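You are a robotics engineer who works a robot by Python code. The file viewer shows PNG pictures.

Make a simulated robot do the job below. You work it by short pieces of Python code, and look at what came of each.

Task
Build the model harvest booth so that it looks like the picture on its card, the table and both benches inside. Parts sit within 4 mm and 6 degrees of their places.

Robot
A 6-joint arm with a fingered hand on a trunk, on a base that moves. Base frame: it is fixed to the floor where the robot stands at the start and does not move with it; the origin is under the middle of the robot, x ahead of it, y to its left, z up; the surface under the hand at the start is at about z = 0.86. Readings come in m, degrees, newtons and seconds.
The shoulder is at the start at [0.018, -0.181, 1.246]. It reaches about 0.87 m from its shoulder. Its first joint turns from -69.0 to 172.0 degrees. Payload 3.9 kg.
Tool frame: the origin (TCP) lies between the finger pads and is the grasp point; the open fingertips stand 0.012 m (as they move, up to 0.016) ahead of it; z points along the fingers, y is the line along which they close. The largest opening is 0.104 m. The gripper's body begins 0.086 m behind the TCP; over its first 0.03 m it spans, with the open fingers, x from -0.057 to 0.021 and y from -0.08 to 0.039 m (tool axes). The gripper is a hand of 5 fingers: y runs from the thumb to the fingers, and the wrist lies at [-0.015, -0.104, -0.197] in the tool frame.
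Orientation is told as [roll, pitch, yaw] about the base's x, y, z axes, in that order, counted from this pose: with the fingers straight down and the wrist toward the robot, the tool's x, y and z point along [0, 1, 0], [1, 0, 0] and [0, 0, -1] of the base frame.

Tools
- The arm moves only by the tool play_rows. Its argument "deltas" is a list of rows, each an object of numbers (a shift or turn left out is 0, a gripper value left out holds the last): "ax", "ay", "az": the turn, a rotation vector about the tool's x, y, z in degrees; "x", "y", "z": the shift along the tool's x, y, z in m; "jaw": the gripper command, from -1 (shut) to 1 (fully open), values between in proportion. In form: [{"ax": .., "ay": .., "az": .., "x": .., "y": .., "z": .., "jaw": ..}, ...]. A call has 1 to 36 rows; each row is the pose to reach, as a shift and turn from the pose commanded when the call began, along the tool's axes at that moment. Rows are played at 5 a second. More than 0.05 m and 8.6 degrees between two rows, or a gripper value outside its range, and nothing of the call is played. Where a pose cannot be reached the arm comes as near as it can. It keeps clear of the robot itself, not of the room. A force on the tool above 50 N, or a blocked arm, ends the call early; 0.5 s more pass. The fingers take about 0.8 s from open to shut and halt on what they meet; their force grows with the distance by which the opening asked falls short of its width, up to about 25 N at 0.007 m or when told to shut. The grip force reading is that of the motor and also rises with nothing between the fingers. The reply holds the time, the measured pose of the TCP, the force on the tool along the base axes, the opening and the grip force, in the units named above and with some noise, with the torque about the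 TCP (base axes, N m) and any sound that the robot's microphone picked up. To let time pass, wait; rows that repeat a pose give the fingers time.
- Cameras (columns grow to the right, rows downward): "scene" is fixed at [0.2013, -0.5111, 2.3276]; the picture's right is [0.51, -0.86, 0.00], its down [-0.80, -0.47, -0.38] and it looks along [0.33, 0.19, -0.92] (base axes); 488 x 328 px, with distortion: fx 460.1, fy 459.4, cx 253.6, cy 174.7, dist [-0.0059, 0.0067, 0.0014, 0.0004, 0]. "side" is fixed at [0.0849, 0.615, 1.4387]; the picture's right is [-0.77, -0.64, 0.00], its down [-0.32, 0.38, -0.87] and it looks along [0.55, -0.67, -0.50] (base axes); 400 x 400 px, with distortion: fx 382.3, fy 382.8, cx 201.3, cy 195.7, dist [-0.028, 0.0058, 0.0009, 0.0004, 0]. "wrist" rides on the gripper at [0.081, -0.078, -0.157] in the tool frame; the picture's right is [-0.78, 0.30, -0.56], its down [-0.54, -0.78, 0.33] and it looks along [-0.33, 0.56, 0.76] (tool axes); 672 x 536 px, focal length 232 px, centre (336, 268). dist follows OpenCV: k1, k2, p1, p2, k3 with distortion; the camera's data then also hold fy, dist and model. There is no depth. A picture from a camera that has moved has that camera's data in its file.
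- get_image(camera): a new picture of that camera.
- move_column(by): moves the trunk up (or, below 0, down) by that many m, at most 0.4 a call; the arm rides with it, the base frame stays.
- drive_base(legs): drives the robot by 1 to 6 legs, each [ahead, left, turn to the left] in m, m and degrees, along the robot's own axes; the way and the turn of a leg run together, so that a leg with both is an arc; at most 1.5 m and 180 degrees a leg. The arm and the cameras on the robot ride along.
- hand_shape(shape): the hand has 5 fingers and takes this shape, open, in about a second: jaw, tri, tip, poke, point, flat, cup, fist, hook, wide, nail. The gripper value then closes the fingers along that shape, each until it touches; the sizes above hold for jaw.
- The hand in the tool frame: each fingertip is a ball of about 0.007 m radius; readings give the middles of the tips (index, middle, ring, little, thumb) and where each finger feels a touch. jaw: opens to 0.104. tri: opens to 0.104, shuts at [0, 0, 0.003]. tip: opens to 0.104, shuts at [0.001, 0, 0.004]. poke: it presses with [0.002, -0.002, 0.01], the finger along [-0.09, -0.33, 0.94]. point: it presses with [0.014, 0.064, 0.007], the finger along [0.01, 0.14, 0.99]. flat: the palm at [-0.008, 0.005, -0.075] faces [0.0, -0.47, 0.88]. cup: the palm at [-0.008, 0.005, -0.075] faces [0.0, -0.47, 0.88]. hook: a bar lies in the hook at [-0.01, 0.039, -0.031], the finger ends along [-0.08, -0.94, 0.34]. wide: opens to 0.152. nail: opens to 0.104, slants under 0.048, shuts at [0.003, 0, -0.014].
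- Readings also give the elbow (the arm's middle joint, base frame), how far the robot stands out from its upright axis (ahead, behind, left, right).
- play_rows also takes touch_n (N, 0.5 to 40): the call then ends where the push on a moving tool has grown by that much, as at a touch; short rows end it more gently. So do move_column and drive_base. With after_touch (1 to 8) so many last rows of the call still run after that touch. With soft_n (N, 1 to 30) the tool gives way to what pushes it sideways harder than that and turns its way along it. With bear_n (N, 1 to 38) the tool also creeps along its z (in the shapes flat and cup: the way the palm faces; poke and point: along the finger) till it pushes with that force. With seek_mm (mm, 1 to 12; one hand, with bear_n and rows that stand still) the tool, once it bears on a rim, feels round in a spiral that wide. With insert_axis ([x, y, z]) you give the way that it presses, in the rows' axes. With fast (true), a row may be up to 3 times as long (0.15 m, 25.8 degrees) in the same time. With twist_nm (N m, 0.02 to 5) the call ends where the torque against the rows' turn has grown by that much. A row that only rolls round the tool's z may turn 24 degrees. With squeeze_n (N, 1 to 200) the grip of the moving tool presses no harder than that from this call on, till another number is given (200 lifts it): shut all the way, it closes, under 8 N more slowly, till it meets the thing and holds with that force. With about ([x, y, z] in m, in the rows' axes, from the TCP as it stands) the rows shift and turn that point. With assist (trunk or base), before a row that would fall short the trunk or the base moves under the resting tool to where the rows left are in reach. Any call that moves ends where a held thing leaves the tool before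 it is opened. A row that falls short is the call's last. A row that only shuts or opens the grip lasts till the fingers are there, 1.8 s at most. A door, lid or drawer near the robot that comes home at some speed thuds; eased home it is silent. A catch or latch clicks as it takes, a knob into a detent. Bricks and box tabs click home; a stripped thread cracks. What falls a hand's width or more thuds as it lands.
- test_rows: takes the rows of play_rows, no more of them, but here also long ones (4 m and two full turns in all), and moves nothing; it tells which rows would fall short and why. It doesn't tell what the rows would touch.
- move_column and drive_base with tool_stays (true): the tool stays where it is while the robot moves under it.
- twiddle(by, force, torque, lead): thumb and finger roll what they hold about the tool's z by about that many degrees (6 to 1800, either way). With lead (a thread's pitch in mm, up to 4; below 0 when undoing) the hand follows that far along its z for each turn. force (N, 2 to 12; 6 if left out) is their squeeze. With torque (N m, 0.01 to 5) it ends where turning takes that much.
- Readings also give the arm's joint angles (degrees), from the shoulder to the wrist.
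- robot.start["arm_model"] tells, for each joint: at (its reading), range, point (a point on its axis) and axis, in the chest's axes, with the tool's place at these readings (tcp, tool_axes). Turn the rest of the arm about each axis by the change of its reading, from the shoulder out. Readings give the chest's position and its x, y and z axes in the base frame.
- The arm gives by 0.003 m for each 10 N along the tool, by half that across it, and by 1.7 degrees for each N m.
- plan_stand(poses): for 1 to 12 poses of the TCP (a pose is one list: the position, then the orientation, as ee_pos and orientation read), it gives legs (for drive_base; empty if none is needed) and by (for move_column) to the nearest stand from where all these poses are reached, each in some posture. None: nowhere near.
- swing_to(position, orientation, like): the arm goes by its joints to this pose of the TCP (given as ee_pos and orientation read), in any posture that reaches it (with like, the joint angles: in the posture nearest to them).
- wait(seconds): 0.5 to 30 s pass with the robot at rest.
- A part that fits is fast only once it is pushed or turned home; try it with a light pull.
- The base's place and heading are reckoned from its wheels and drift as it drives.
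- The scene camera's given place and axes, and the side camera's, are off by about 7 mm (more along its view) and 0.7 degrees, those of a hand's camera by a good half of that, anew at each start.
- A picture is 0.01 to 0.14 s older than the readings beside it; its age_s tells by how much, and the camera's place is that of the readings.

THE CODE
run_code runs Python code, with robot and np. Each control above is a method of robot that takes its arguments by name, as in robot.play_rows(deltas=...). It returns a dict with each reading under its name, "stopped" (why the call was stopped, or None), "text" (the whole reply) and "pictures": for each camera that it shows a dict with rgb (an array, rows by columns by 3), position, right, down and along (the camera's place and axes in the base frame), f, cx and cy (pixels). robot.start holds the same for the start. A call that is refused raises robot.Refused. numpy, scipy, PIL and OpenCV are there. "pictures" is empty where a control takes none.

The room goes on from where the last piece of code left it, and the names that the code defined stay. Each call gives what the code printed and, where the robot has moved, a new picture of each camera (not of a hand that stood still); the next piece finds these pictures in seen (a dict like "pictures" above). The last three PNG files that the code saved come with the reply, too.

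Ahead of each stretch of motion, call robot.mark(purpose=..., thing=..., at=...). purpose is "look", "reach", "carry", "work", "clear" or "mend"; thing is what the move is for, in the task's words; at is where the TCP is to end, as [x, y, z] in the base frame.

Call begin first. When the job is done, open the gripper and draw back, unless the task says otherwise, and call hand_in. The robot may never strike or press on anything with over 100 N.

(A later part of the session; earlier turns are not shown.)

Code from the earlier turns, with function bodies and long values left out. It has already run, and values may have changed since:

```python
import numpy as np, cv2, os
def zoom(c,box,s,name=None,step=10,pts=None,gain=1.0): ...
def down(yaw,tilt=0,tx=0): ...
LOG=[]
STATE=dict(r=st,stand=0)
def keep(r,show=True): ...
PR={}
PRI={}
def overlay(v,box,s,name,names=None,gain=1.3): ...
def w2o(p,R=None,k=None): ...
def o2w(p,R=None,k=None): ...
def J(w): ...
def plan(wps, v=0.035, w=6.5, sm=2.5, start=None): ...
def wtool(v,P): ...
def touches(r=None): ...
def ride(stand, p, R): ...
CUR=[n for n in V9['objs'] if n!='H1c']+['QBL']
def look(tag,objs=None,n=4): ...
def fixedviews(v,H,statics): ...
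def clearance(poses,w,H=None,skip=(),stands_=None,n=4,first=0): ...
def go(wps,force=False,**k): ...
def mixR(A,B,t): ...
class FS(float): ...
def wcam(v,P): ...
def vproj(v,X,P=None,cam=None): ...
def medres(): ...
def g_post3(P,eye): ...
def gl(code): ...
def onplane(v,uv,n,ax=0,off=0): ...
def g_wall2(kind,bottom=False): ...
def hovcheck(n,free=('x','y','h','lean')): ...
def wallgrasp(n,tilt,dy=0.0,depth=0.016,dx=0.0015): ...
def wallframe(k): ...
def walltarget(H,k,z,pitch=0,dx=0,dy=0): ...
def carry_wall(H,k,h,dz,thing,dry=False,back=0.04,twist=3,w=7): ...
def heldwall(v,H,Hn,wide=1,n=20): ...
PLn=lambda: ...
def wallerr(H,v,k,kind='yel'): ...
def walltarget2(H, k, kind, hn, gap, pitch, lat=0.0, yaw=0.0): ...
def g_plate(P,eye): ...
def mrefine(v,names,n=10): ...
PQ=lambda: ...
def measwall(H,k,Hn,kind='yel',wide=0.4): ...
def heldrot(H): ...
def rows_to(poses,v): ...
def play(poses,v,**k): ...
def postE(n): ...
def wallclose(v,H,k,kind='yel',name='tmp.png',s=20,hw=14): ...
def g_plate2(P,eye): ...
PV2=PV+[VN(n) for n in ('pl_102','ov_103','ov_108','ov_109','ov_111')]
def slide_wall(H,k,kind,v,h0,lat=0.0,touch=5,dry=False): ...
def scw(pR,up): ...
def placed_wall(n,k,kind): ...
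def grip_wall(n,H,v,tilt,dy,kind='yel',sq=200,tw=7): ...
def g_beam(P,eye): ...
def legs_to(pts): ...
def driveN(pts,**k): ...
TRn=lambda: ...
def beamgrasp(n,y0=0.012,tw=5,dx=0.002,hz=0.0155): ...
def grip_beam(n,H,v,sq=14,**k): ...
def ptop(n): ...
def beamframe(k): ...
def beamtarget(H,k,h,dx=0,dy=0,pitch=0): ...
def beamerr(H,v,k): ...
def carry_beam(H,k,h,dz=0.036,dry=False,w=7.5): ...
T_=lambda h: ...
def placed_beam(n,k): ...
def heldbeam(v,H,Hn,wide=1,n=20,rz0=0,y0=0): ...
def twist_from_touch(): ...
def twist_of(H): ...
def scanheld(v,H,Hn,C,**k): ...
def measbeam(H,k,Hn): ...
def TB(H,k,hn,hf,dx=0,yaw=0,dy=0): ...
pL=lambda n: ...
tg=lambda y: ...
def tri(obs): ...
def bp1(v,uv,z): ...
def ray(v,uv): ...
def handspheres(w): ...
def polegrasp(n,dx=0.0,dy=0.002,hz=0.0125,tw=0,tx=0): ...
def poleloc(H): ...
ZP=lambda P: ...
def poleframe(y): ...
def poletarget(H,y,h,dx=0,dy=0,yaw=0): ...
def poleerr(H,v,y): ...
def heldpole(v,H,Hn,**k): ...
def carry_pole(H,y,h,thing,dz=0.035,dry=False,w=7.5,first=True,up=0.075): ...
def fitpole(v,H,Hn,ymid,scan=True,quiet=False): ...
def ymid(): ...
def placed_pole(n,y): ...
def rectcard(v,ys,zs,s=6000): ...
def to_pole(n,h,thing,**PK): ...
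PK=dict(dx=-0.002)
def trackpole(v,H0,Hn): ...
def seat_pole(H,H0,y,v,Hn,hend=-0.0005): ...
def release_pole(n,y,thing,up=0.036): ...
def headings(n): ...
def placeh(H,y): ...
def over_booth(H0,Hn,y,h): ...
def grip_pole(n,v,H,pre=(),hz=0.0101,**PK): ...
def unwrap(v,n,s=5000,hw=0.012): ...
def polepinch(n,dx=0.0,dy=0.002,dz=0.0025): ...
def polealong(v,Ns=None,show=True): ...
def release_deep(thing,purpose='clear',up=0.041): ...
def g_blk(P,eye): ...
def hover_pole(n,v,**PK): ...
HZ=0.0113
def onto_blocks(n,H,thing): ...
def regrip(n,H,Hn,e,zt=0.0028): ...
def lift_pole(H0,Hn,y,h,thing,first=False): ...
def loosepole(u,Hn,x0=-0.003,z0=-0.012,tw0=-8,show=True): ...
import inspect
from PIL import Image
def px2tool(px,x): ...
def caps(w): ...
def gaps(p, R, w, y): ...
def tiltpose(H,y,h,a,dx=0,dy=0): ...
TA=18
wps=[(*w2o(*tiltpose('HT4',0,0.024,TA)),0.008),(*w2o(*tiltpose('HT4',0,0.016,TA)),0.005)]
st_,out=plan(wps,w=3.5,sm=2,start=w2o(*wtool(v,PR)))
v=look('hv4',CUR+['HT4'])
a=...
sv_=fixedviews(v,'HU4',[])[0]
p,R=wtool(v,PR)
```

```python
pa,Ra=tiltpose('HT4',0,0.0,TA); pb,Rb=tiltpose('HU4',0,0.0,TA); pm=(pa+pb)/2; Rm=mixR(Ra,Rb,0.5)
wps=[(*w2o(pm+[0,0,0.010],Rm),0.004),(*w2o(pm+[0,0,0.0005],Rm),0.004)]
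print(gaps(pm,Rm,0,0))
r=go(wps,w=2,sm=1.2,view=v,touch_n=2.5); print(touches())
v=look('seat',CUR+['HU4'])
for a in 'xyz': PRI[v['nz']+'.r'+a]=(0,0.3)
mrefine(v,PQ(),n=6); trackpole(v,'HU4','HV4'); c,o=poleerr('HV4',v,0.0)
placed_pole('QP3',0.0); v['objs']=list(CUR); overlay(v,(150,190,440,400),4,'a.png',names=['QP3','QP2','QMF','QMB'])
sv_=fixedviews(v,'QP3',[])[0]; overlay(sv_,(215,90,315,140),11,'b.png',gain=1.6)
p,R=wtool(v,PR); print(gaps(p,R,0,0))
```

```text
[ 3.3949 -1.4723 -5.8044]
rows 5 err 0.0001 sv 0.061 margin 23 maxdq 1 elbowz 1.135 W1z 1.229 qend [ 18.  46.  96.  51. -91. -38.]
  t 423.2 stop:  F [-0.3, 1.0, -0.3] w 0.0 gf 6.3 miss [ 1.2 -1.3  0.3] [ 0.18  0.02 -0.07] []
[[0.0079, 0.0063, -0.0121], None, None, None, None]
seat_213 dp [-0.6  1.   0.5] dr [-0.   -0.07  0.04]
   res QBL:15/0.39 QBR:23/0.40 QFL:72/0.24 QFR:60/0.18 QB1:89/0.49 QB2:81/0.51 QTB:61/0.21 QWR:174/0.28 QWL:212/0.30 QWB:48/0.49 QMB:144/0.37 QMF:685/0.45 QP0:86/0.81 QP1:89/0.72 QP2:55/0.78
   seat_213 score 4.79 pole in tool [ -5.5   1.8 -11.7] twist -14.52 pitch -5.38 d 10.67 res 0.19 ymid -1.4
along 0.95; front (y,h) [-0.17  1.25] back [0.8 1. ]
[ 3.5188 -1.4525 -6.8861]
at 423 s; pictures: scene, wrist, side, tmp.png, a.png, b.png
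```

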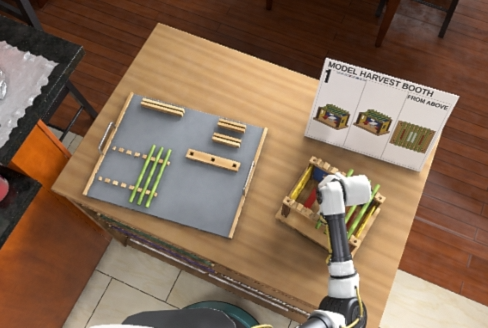

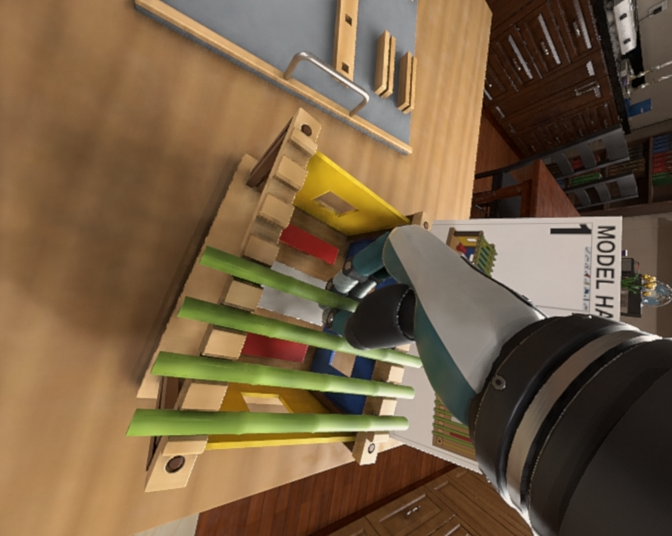

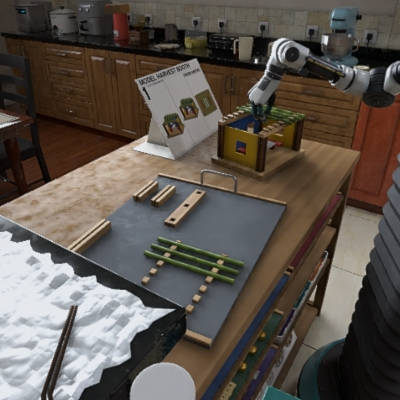

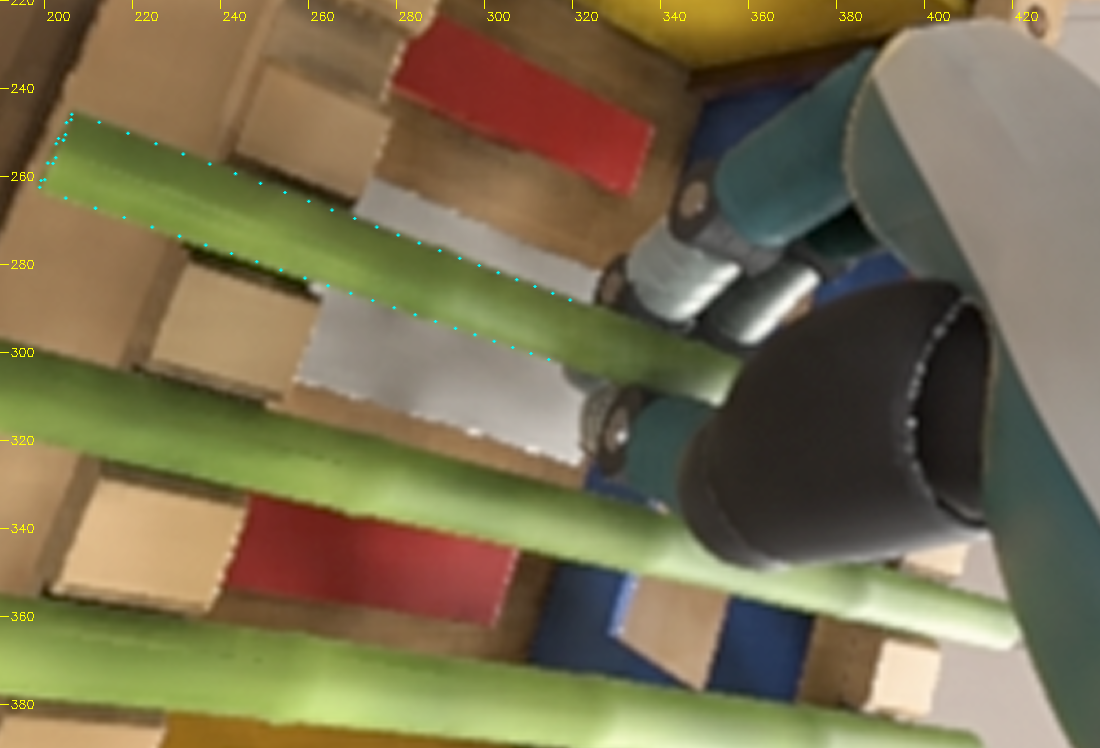

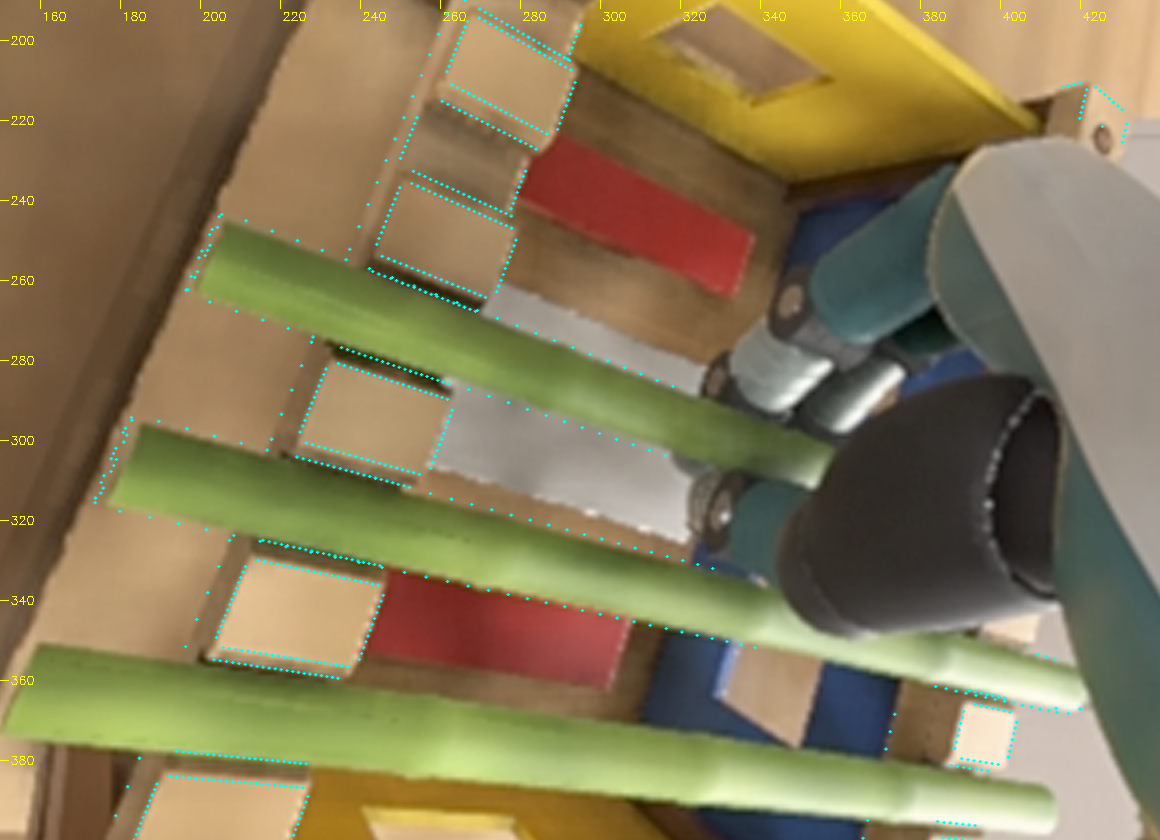

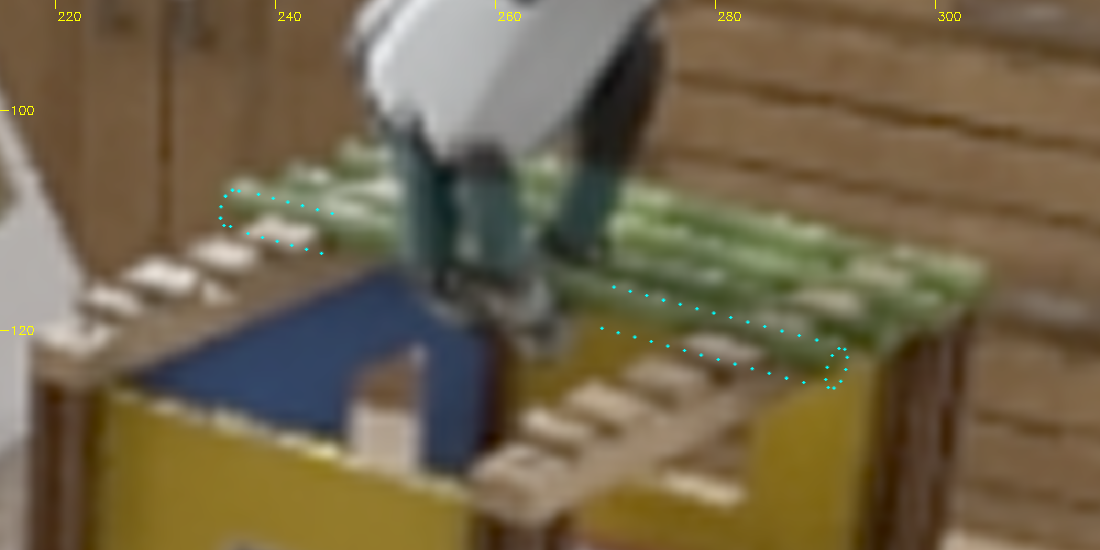

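```python
def caps(w):
    t=0.0042 if w<=0 else w/2+0.0075; S_=[]
    def cap(a,b,r0,r1,k,n=12):
        for s_ in np.linspace(0,1,n): S_.append((*(np.array(a)*(1-s_)+np.array(b)*s_),r0*(1-s_)+r1*s_,k))
    ip=(0,-t-0.0128+0.06*(t-0.0042),-0.0148); cap((0,-t,0.002),ip,0.007,0.0075,0); cap(ip,(0,ip[1]-0.015,-0.042),0.0075,0.0095,0)
    for x in (0.0085,-0.009):
        dip=(x,t+0.0075,-0.008); cap((x,t,0.0038),dip,0.007,0.0065,1); cap(dip,(x,t+0.015,-0.033),0.0065,0.0075,1)
    return np.array(S_)
def outpath(v,y,steps):
    p,R=wtool(v,PR); q,Q=poleframe(y); res=[]
    for w,z in steps:
        L=[]
        for dy in np.arange(-0.012,0.016,0.0002):
            g=gaps(p+Q@[0,dy,z],R,w,y); L.append((min(g[0],g[1]+0.7,g[2]+3,4)-abs(dy-(res[-1][2] if res else 0))*20,dy,g))
        _,dy,g=max(L,key=lambda a:a[0]); res.append((w,z,dy)); print(w,z,round(dy*1e3,1),g.round(1))
    return res
p,R=wtool(v,PR); print(gaps(p,R,0,0))
OP=outpath(v,0.0,[(0.003,0),(0.008,0),(0.013,0.001),(0.018,0.003),(0.022,0.006),(0.022,0.010),(0.022,0.015),(0.022,0.021),(0.022,0.028),(0.022,0.037)])
```

```text
[ 3.9279 -1.2707 -3.8454]
0.003 0 1.4 [1.7 1.2 0.8]
0.008 0 3.4 [1.7 1.2 4. ]
0.013 0.001 5.2 [1.9 1.2 6.3]
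0.018 0.003 6.8 [2.1 1.2 7.9]
0.022 0.006 7.6 [2.2 1.6 8.5]
0.022 0.01 7.2 [3.  2.4 6.2]
0.022 0.015 7.2 [4.8 4.2 4.7]
0.022 0.021 7.2 [8.4 7.9 4.8]
0.022 0.028 7.2 [13.7 13.2  7.3]
0.022 0.037 7.2 [21.4 21.1 13.1]
at 423 s; pictures: none, as the robot has not moved
```

```python
def release_tilt(v,y,OP,thing,up=0.058):
    p,R=wtool(v,PR); q,Q=poleframe(y); Re=down(PR['plate.h']+90); P_=[]; Wd=[]
    for w,z,dy in OP: P_.append((p+Q@[0,dy,z],R)); Wd.append(w)
    n0=len(P_); z0,dy=OP[-1][1:]
    for s_,m in ((0.3,0.1),(0.6,0.32),(0.82,0.58),(0.95,0.82),(1,1)): P_.append((p+Q@[0,dy,z0+(up-z0)*s_],mixR(R,Re,m))); Wd.append(0.018)
    print([gaps(a,B,w,y).min().round(1) for (a,B),w in zip(P_,Wd)])
    rows=rows_to([w2o(*a) for a in P_],v)
    for r_,w in zip(rows,Wd): r_['jaw']=J(w)
    for r_ in rows[n0:]: r_['jaw']=J(OP[-1][0])
    t=robot.test_rows(deltas=rows)['text']; assert t.startswith('every row'),t
    robot.mark(purpose='clear',thing=thing,at=w2o(*P_[-1])[0].tolist())
    r=keep(robot.play_rows(deltas=rows),False); STATE['pred']=None; print(r['clock'],r['stopped'],r['gripper_width'],r['ft_force'],touches())
    v=look('rel'); mrefine(v,[m for m in PQ() if m[:2]!='QP'],n=5); polealong(v); PV2.append(v)
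    overlay(v,(60,150,460,500),2.8,'a.png',names=[m for m in CUR if m[:2] in('QP','QM')],gain=1.3); return v
OP2=[(0.003,0,0.0016),(0.008,0,0.0036),(0.013,0.001,0.0053),(0.018,0.003,0.0068),(0.021,0.006,0.0072),(0.021,0.010,0.007),(0.021,0.016,0.007),(0.021,0.024,0.007),(0.021,0.032,0.007)]
v=release_tilt(v,0.0,OP2,'fourth green pole')
```

```text
[np.float64(0.9), np.float64(1.0), np.float64(1.1), np.float64(1.2), np.float64(1.5), np.float64(2.1), np.float64(3.9), np.float64(5.0), np.float64(9.2), np.float64(15.0), np.float64(22.4), np.float64(28.8), np.float64(33.2), np.float64(35.1)]
426.5 None 0.0232 [0.1, -0.5, -0.8] [None, None, None, None, None]
rel_216 dp [-0.7  0.1  1. ] dr [ 0.3  -0.18  0.05]
   res QBL:5/0.31 QBR:43/0.28 QFL:12/0.11 QFR:15/0.66 QB1:70/0.51 QB2:97/0.29 QTB:126/0.38 QWR:190/0.63 QWL:148/0.26 QWB:101/0.43 QMB:191/0.23 QMF:504/0.44
   res QBL:5/0.47 QBR:43/0.30 QFL:12/0.28 QFR:15/0.68 QB1:70/0.60 QB2:97/0.29 QTB:126/0.36 QWB:101/0.63 QMF:530/0.40 QMB:189/0.19 QWR:189/0.57 QWL:150/0.24 QP0:125/0.64 QP1:119/0.58 QP2:120/0.82 QP3:71/0.42
   QP0 along 1.2±0.4 side -0.3 up 0.0 yaw 0.3
   QP1 along -0.3±0.6 side -0.2 up -0.0 yaw 0.1
   QP2 along 0.2±0.7 side -0.2 up 0.0 yaw 0.1
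   QP3 along 0.2±0.7 side -0.1 up -0.1 yaw 0.0
at 426 s; pictures: scene, wrist, side, b.png, a.png
```

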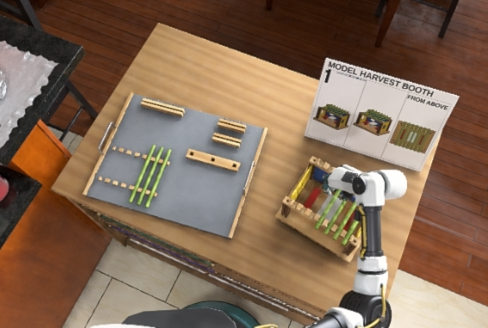

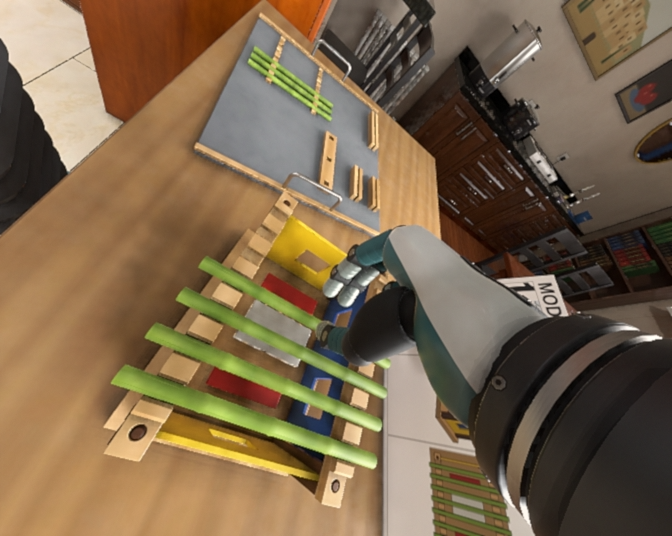

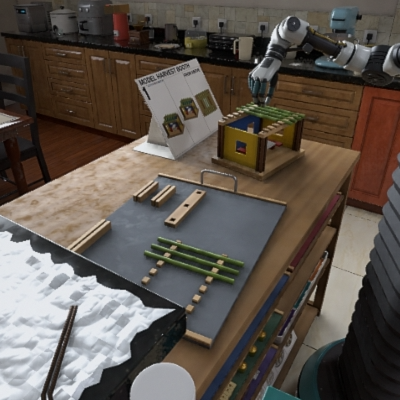

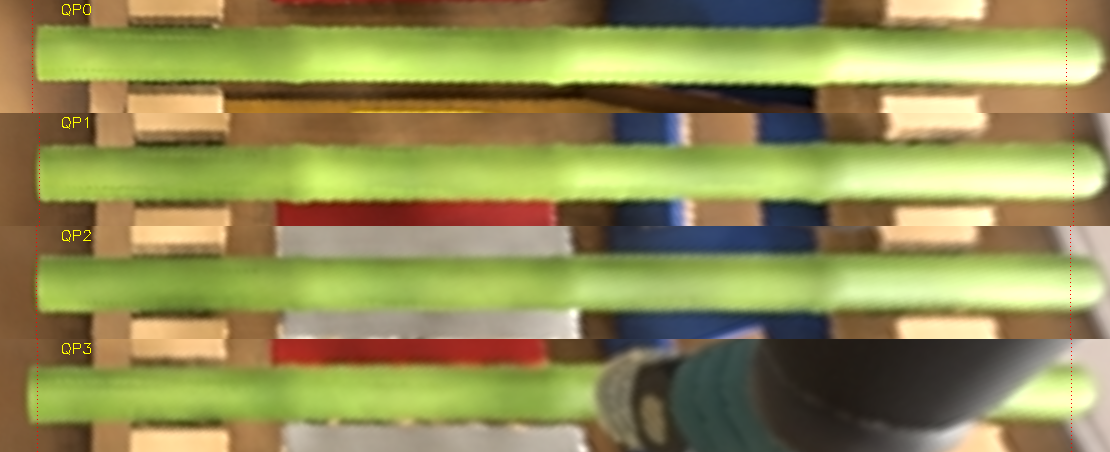

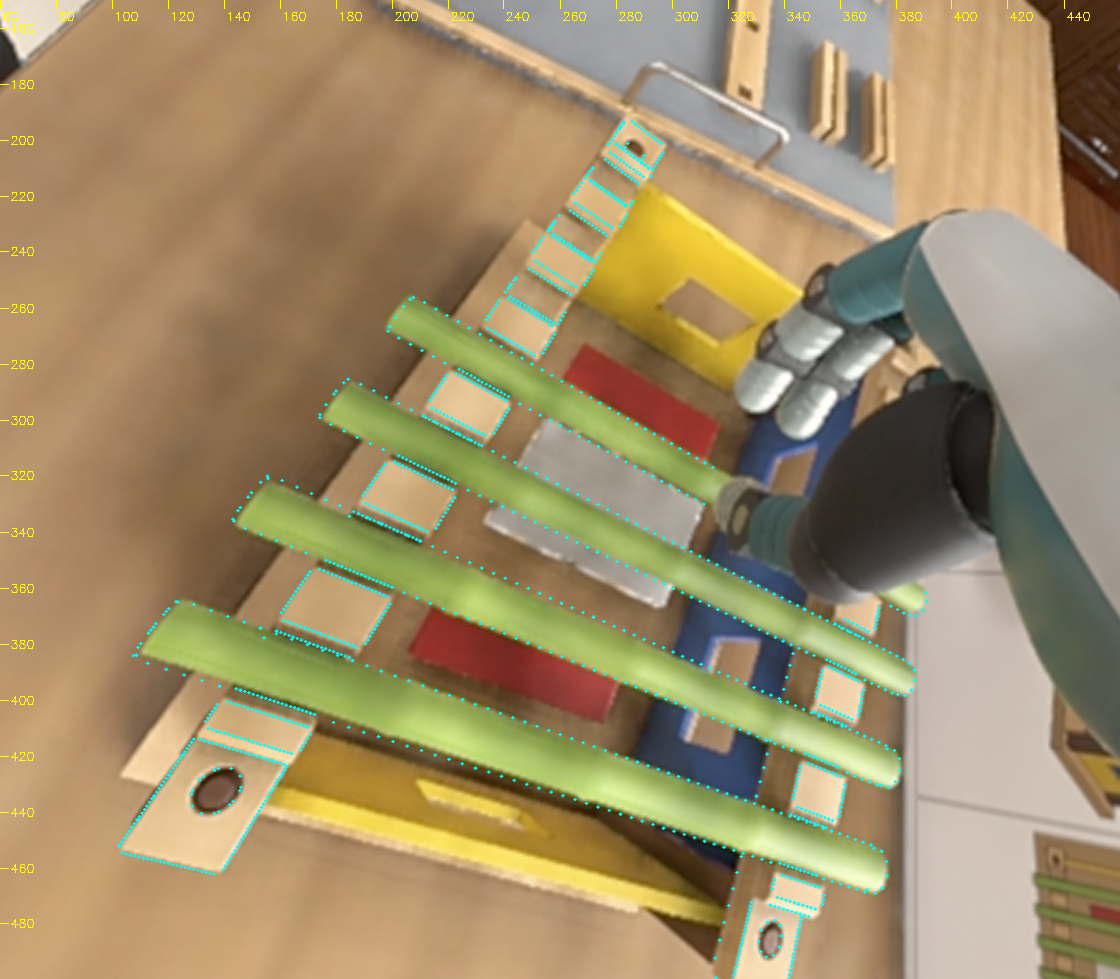

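```python
for L_ in LOG:
    if L_.get('clock',0)>322 and 'fingertips' in L_ and L_['gripper_width']<0.013:
        T=touches(L_); ft=np.array(L_['fingertips'])*1e3
        print(L_['clock'],'z %.4f'%L_['ee_pos'][2],'w %.1f gf %.1f Fz %.1f'%(L_['gripper_width']*1e3,L_['grasp_force'],L_['ft_force'][2]),'tipz',ft[[0,1,4],2].round(1),'touchz',[None if T[i] is None else round(T[i][2]*1e3,1) for i in (0,1,4)])
headings('L2')
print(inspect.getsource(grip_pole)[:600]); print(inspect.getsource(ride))
```

```text
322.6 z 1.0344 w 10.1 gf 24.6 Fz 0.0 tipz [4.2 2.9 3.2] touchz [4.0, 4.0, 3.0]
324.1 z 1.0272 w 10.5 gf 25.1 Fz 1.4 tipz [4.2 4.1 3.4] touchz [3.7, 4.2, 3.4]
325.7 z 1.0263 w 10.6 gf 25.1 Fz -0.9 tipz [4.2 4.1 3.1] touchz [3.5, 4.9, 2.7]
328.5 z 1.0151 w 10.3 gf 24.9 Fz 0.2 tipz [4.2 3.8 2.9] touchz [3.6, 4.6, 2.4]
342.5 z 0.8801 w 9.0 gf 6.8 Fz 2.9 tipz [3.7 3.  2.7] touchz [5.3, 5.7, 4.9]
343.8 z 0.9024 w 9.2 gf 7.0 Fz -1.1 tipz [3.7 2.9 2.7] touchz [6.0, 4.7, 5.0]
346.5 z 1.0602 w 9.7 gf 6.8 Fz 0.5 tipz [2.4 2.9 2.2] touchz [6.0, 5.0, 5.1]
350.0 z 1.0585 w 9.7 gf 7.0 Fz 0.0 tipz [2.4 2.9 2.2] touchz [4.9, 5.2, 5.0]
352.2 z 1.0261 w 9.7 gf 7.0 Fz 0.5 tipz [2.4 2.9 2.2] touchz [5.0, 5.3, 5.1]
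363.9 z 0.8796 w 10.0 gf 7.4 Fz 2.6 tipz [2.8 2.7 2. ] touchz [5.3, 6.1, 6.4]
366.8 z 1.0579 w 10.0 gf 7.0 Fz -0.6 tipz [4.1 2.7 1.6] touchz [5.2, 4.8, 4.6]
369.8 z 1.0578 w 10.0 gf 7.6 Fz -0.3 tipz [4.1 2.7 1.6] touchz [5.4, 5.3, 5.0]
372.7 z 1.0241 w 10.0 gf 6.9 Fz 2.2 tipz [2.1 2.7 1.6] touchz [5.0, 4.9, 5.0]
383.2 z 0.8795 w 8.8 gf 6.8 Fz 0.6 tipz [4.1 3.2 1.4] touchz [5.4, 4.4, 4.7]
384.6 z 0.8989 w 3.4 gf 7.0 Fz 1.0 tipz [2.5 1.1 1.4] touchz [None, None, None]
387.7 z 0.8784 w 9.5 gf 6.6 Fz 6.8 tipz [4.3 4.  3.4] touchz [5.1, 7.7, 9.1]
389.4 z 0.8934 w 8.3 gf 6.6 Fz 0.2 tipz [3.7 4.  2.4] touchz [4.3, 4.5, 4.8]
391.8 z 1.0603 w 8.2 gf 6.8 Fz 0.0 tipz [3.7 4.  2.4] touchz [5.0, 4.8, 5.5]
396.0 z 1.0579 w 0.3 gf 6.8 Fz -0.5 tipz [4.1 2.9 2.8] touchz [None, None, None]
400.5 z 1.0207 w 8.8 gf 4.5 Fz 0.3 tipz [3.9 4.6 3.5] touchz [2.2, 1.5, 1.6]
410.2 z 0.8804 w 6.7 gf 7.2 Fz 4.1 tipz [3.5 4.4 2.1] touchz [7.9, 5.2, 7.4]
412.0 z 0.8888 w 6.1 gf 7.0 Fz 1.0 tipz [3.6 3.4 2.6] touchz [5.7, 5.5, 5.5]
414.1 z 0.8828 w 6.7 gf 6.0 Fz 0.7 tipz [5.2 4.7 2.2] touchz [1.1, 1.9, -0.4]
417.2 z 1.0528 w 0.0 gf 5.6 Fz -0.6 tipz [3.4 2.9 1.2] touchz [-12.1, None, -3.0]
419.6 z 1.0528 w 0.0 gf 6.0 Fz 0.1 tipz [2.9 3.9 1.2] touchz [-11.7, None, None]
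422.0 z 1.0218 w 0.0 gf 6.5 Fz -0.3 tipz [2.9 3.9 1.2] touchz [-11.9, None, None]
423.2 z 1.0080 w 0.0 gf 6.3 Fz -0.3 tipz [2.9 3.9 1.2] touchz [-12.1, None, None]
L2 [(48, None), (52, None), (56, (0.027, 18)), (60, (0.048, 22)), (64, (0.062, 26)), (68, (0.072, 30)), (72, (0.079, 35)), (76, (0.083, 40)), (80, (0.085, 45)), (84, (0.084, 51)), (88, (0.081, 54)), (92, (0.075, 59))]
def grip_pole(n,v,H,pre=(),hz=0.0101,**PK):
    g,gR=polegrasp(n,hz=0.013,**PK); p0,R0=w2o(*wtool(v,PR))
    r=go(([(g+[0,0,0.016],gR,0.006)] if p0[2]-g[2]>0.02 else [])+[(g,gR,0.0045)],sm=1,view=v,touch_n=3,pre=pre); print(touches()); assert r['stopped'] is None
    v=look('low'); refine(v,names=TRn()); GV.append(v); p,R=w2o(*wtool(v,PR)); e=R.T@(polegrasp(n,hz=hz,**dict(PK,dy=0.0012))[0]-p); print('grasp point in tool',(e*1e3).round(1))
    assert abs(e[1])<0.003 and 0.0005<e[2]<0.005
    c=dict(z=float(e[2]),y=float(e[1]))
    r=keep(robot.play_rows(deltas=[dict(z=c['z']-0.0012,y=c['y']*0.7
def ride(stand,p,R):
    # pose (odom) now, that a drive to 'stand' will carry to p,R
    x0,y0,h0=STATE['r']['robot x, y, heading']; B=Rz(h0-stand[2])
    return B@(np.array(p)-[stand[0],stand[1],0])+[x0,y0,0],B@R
at 426 s; pictures: none, as the robot has not moved
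```

```python
TH='fifth green pole'
v=to_pole('L2',68,TH,**PK)
v=hover_pole('L2',v,**PK)
```

```text
base gap 0.032   clear: hand-QP3 32mm@1, hand-QP2 34mm@0, hand-QP1 50mm@0, hand-QWL 55mm@6
stopped: None | clock=428.6 ee_pos=[0.6817, -0.1075, 1.0638] orient=[-0.2, 0.1, 120.9] ft_for=[0.1, -0.2, -0.5] torque=[0.01, -0.01, 0.02] grippe=0.0232 grasp_=0.0 joint=[22.6, 58.0, 0.0, 88.3, 86.4, -88.3, -49.5] robot=[0.0834, -0.3506, 67.9]
st34.x -1.85±1.18; st34.y 5.10±1.04; st34.h 0.38±0.11; v_st_217.z -0.21±0.28
   res plate:11/0.24 tray:263/0.27
   clear: hand-L1 20mm@13, hand-L2 20mm@13, hand-tray 27mm@13, hand-tabletop 32mm@13
rows 14 err 0.0000 sv 0.053 margin 26 maxdq 7 elbowz 1.101 W1z 1.128 qend [ 37.   8.  63.  30. -71. -41.]
  t 431.9 stop:  F [-0.4, -0.9, -0.5] w 0.0167 gf 0.0 miss [ 0.8  1.1 -0.6] [-0.2   0.08  0.06] []
[[7.7, 16.0, 3.8], [-8.7, 16.2, 4.9], [0.0, -17.7, 3.3]]
hov_218 dp [-0.5  1.4  0.3] dr [-0.04 -0.04  0.09]
   res tray:83/0.23
grasp point in tool [ 0.9 -2.3 25.7]
at 432 s; pictures: scene, wrist, side, b.png, a.png
```

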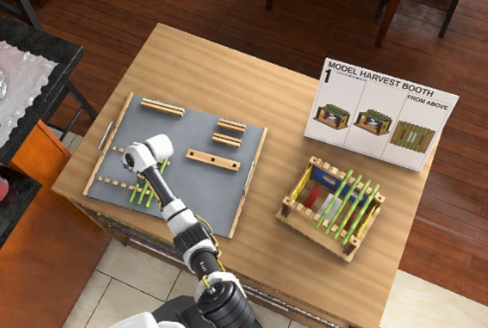

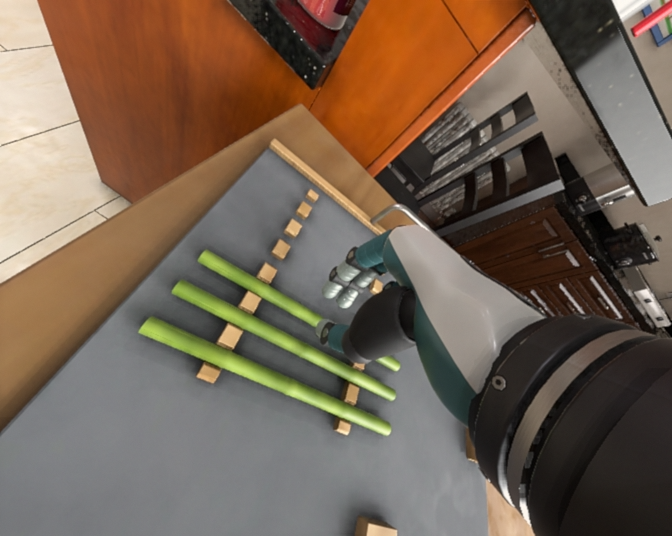

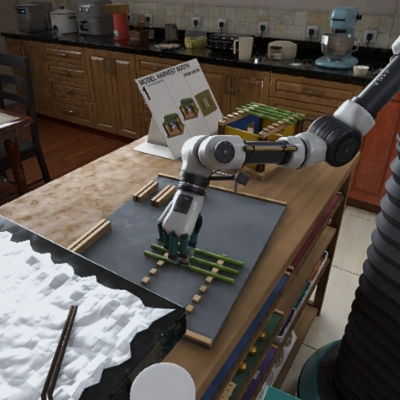

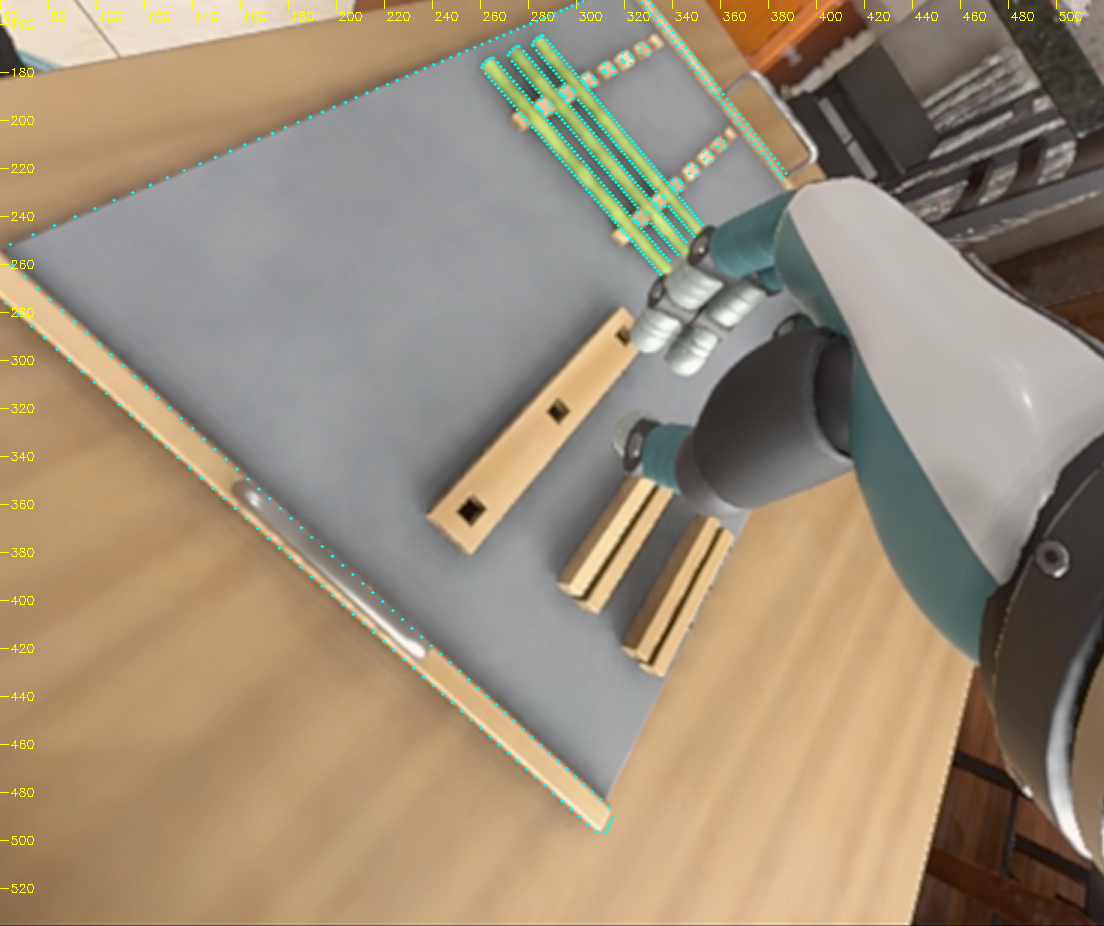

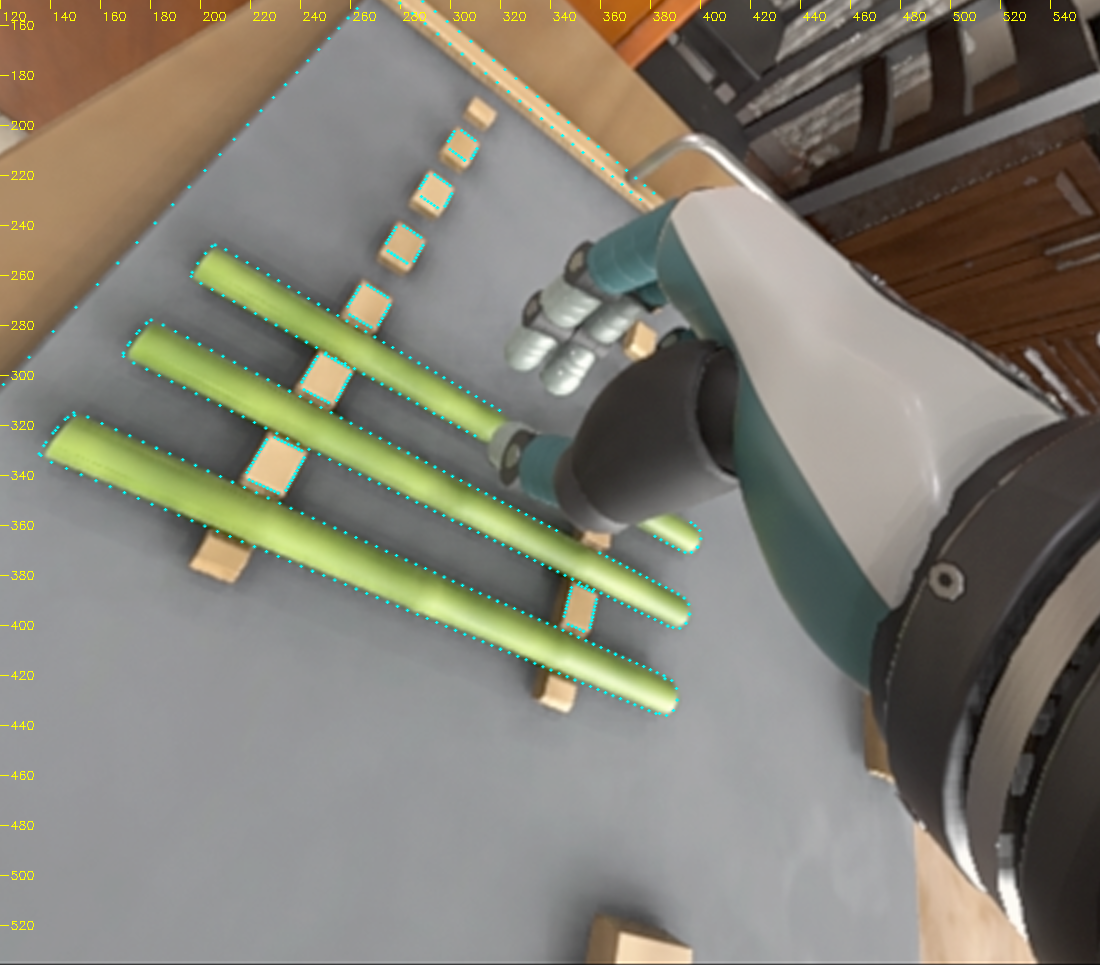

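```python
src=inspect.getsource(grip_pole).replace('hz=0.0101,','hz=0.0101,sq=7,').replace('squeeze_n=7','squeeze_n=sq'); exec(src)
v=grip_pole('L2',v,'HP5',hz=HZ,sq=4,**PK)
```

```text
rows 6 err 0.0001 sv 0.073 margin 30 maxdq 1 elbowz 1.103 W1z 1.104 qend [ 37.   7.  58.  30. -67. -43.]
  t 433.5 stop:  F [0.0, -0.2, 0.1] w 0.0168 gf 0.1 miss [ 0.9 -1.6  0.5] [ 0.04 -0.18 -0.37] []
[None, None, None, None, [0.0045, -0.025, 0.0054]]
low_219 dp [-0.1  1.4  0.5] dr [-0.05 -0.08  0.06]
   res tray:83/0.24
grasp point in tool [ 0.7 -0.5  2.6]
434.6 None w 0.0095 gf 4.2 [0.0, 1.7, 3.3] [[0.0085, 0.007, 0.0061], [-0.0095, 0.0059, 0.0056], None, None, [0.0023, -0.0103, 0.0075]]
[[8.7, 10.1, 3.9], [-9.4, 11.2, 4.2], [0.5, -12.9, 3.0]]
grip_220 dp [-0.5  0.6  1.1] dr [-0.01 -0.02  0.09]
   res tray:83/0.25
pole in tool [-1.  -1.5  6.6] -0.4 -0.3
at 435 s; pictures: scene, wrist, side, a.png, b.png
```

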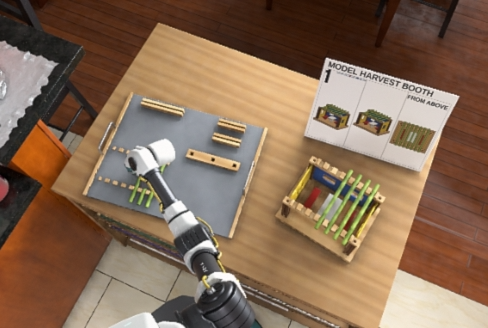

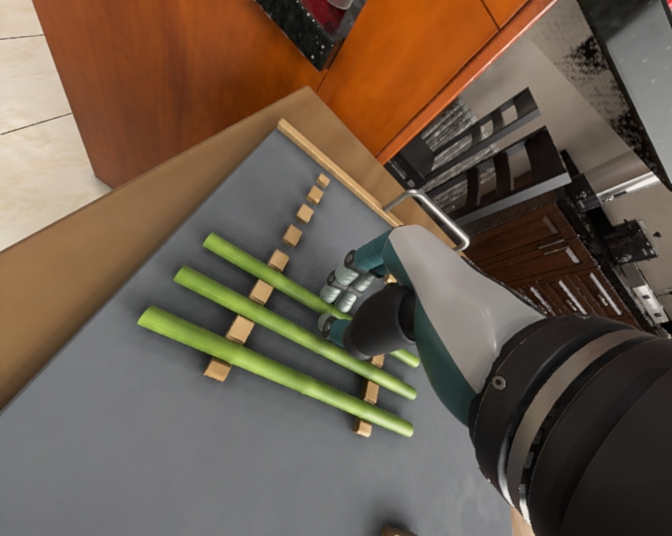

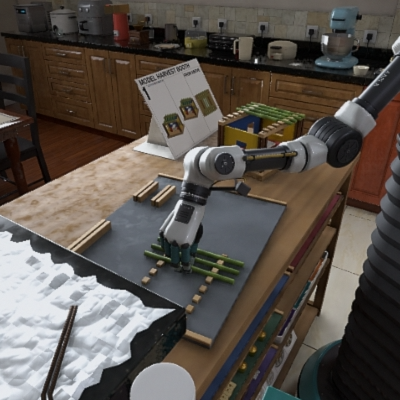

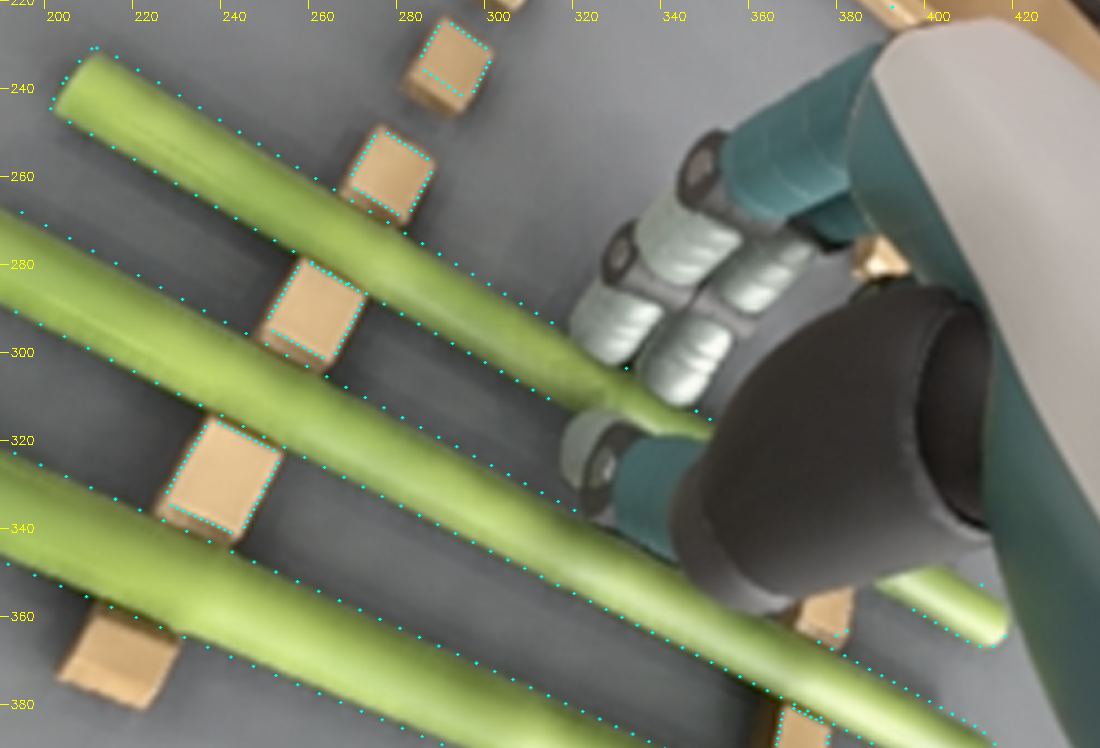

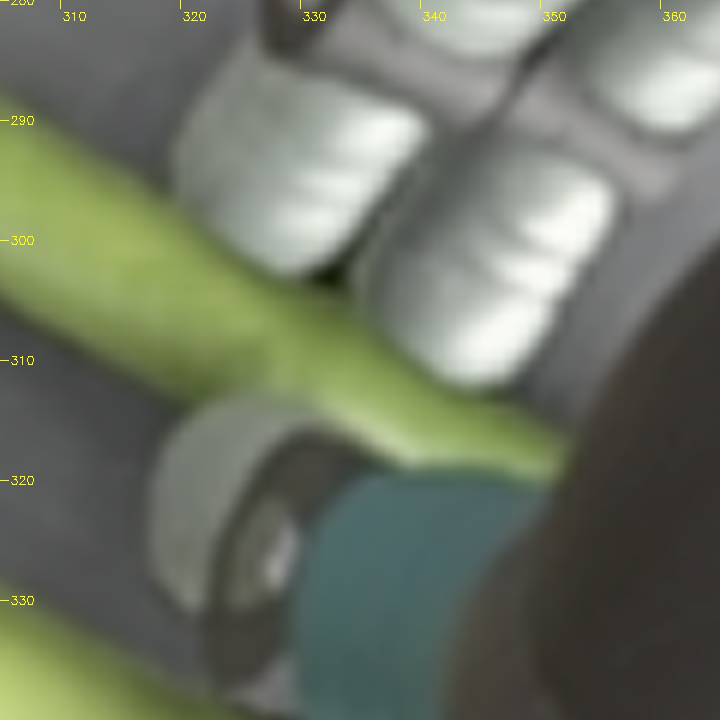

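```python
v,r,e=onto_blocks('L2','HP5',TH); print((np.array(r['fingertips'])[[0,1,4]]*1e3).round(1).tolist(),r['ee_pos'])
overlay(v,(190,220,440,390),4.4,'a.png',gain=1.3)
```

```text
436.3 stopped in row 7: the held thing left the tool; the commanded pose is now the measured one w 0.0 [0.5, 0.0, -0.3] [None, None, None, None, None]
blk_221 dp [1.6 0.4 1. ] dr [-0.04 -0.06  0.08]
   res tray:82/0.21
   blk_221 score 3.21 pole in tool [-1.  -4.4  6.6] twist -4.09 pitch -0.32 d 11.42 res 0.69 ymid -3.9
pole from its slot [-1.   2.2  9.6] yaw 3.7
[[9.4, 5.4, 4.9], [-9.0, 4.2, 3.4], [0.1, -10.3, 2.3]] [0.5237, 0.1316, 0.8887]
at 436 s; pictures: scene, wrist, side, tmp.png, a.png
```

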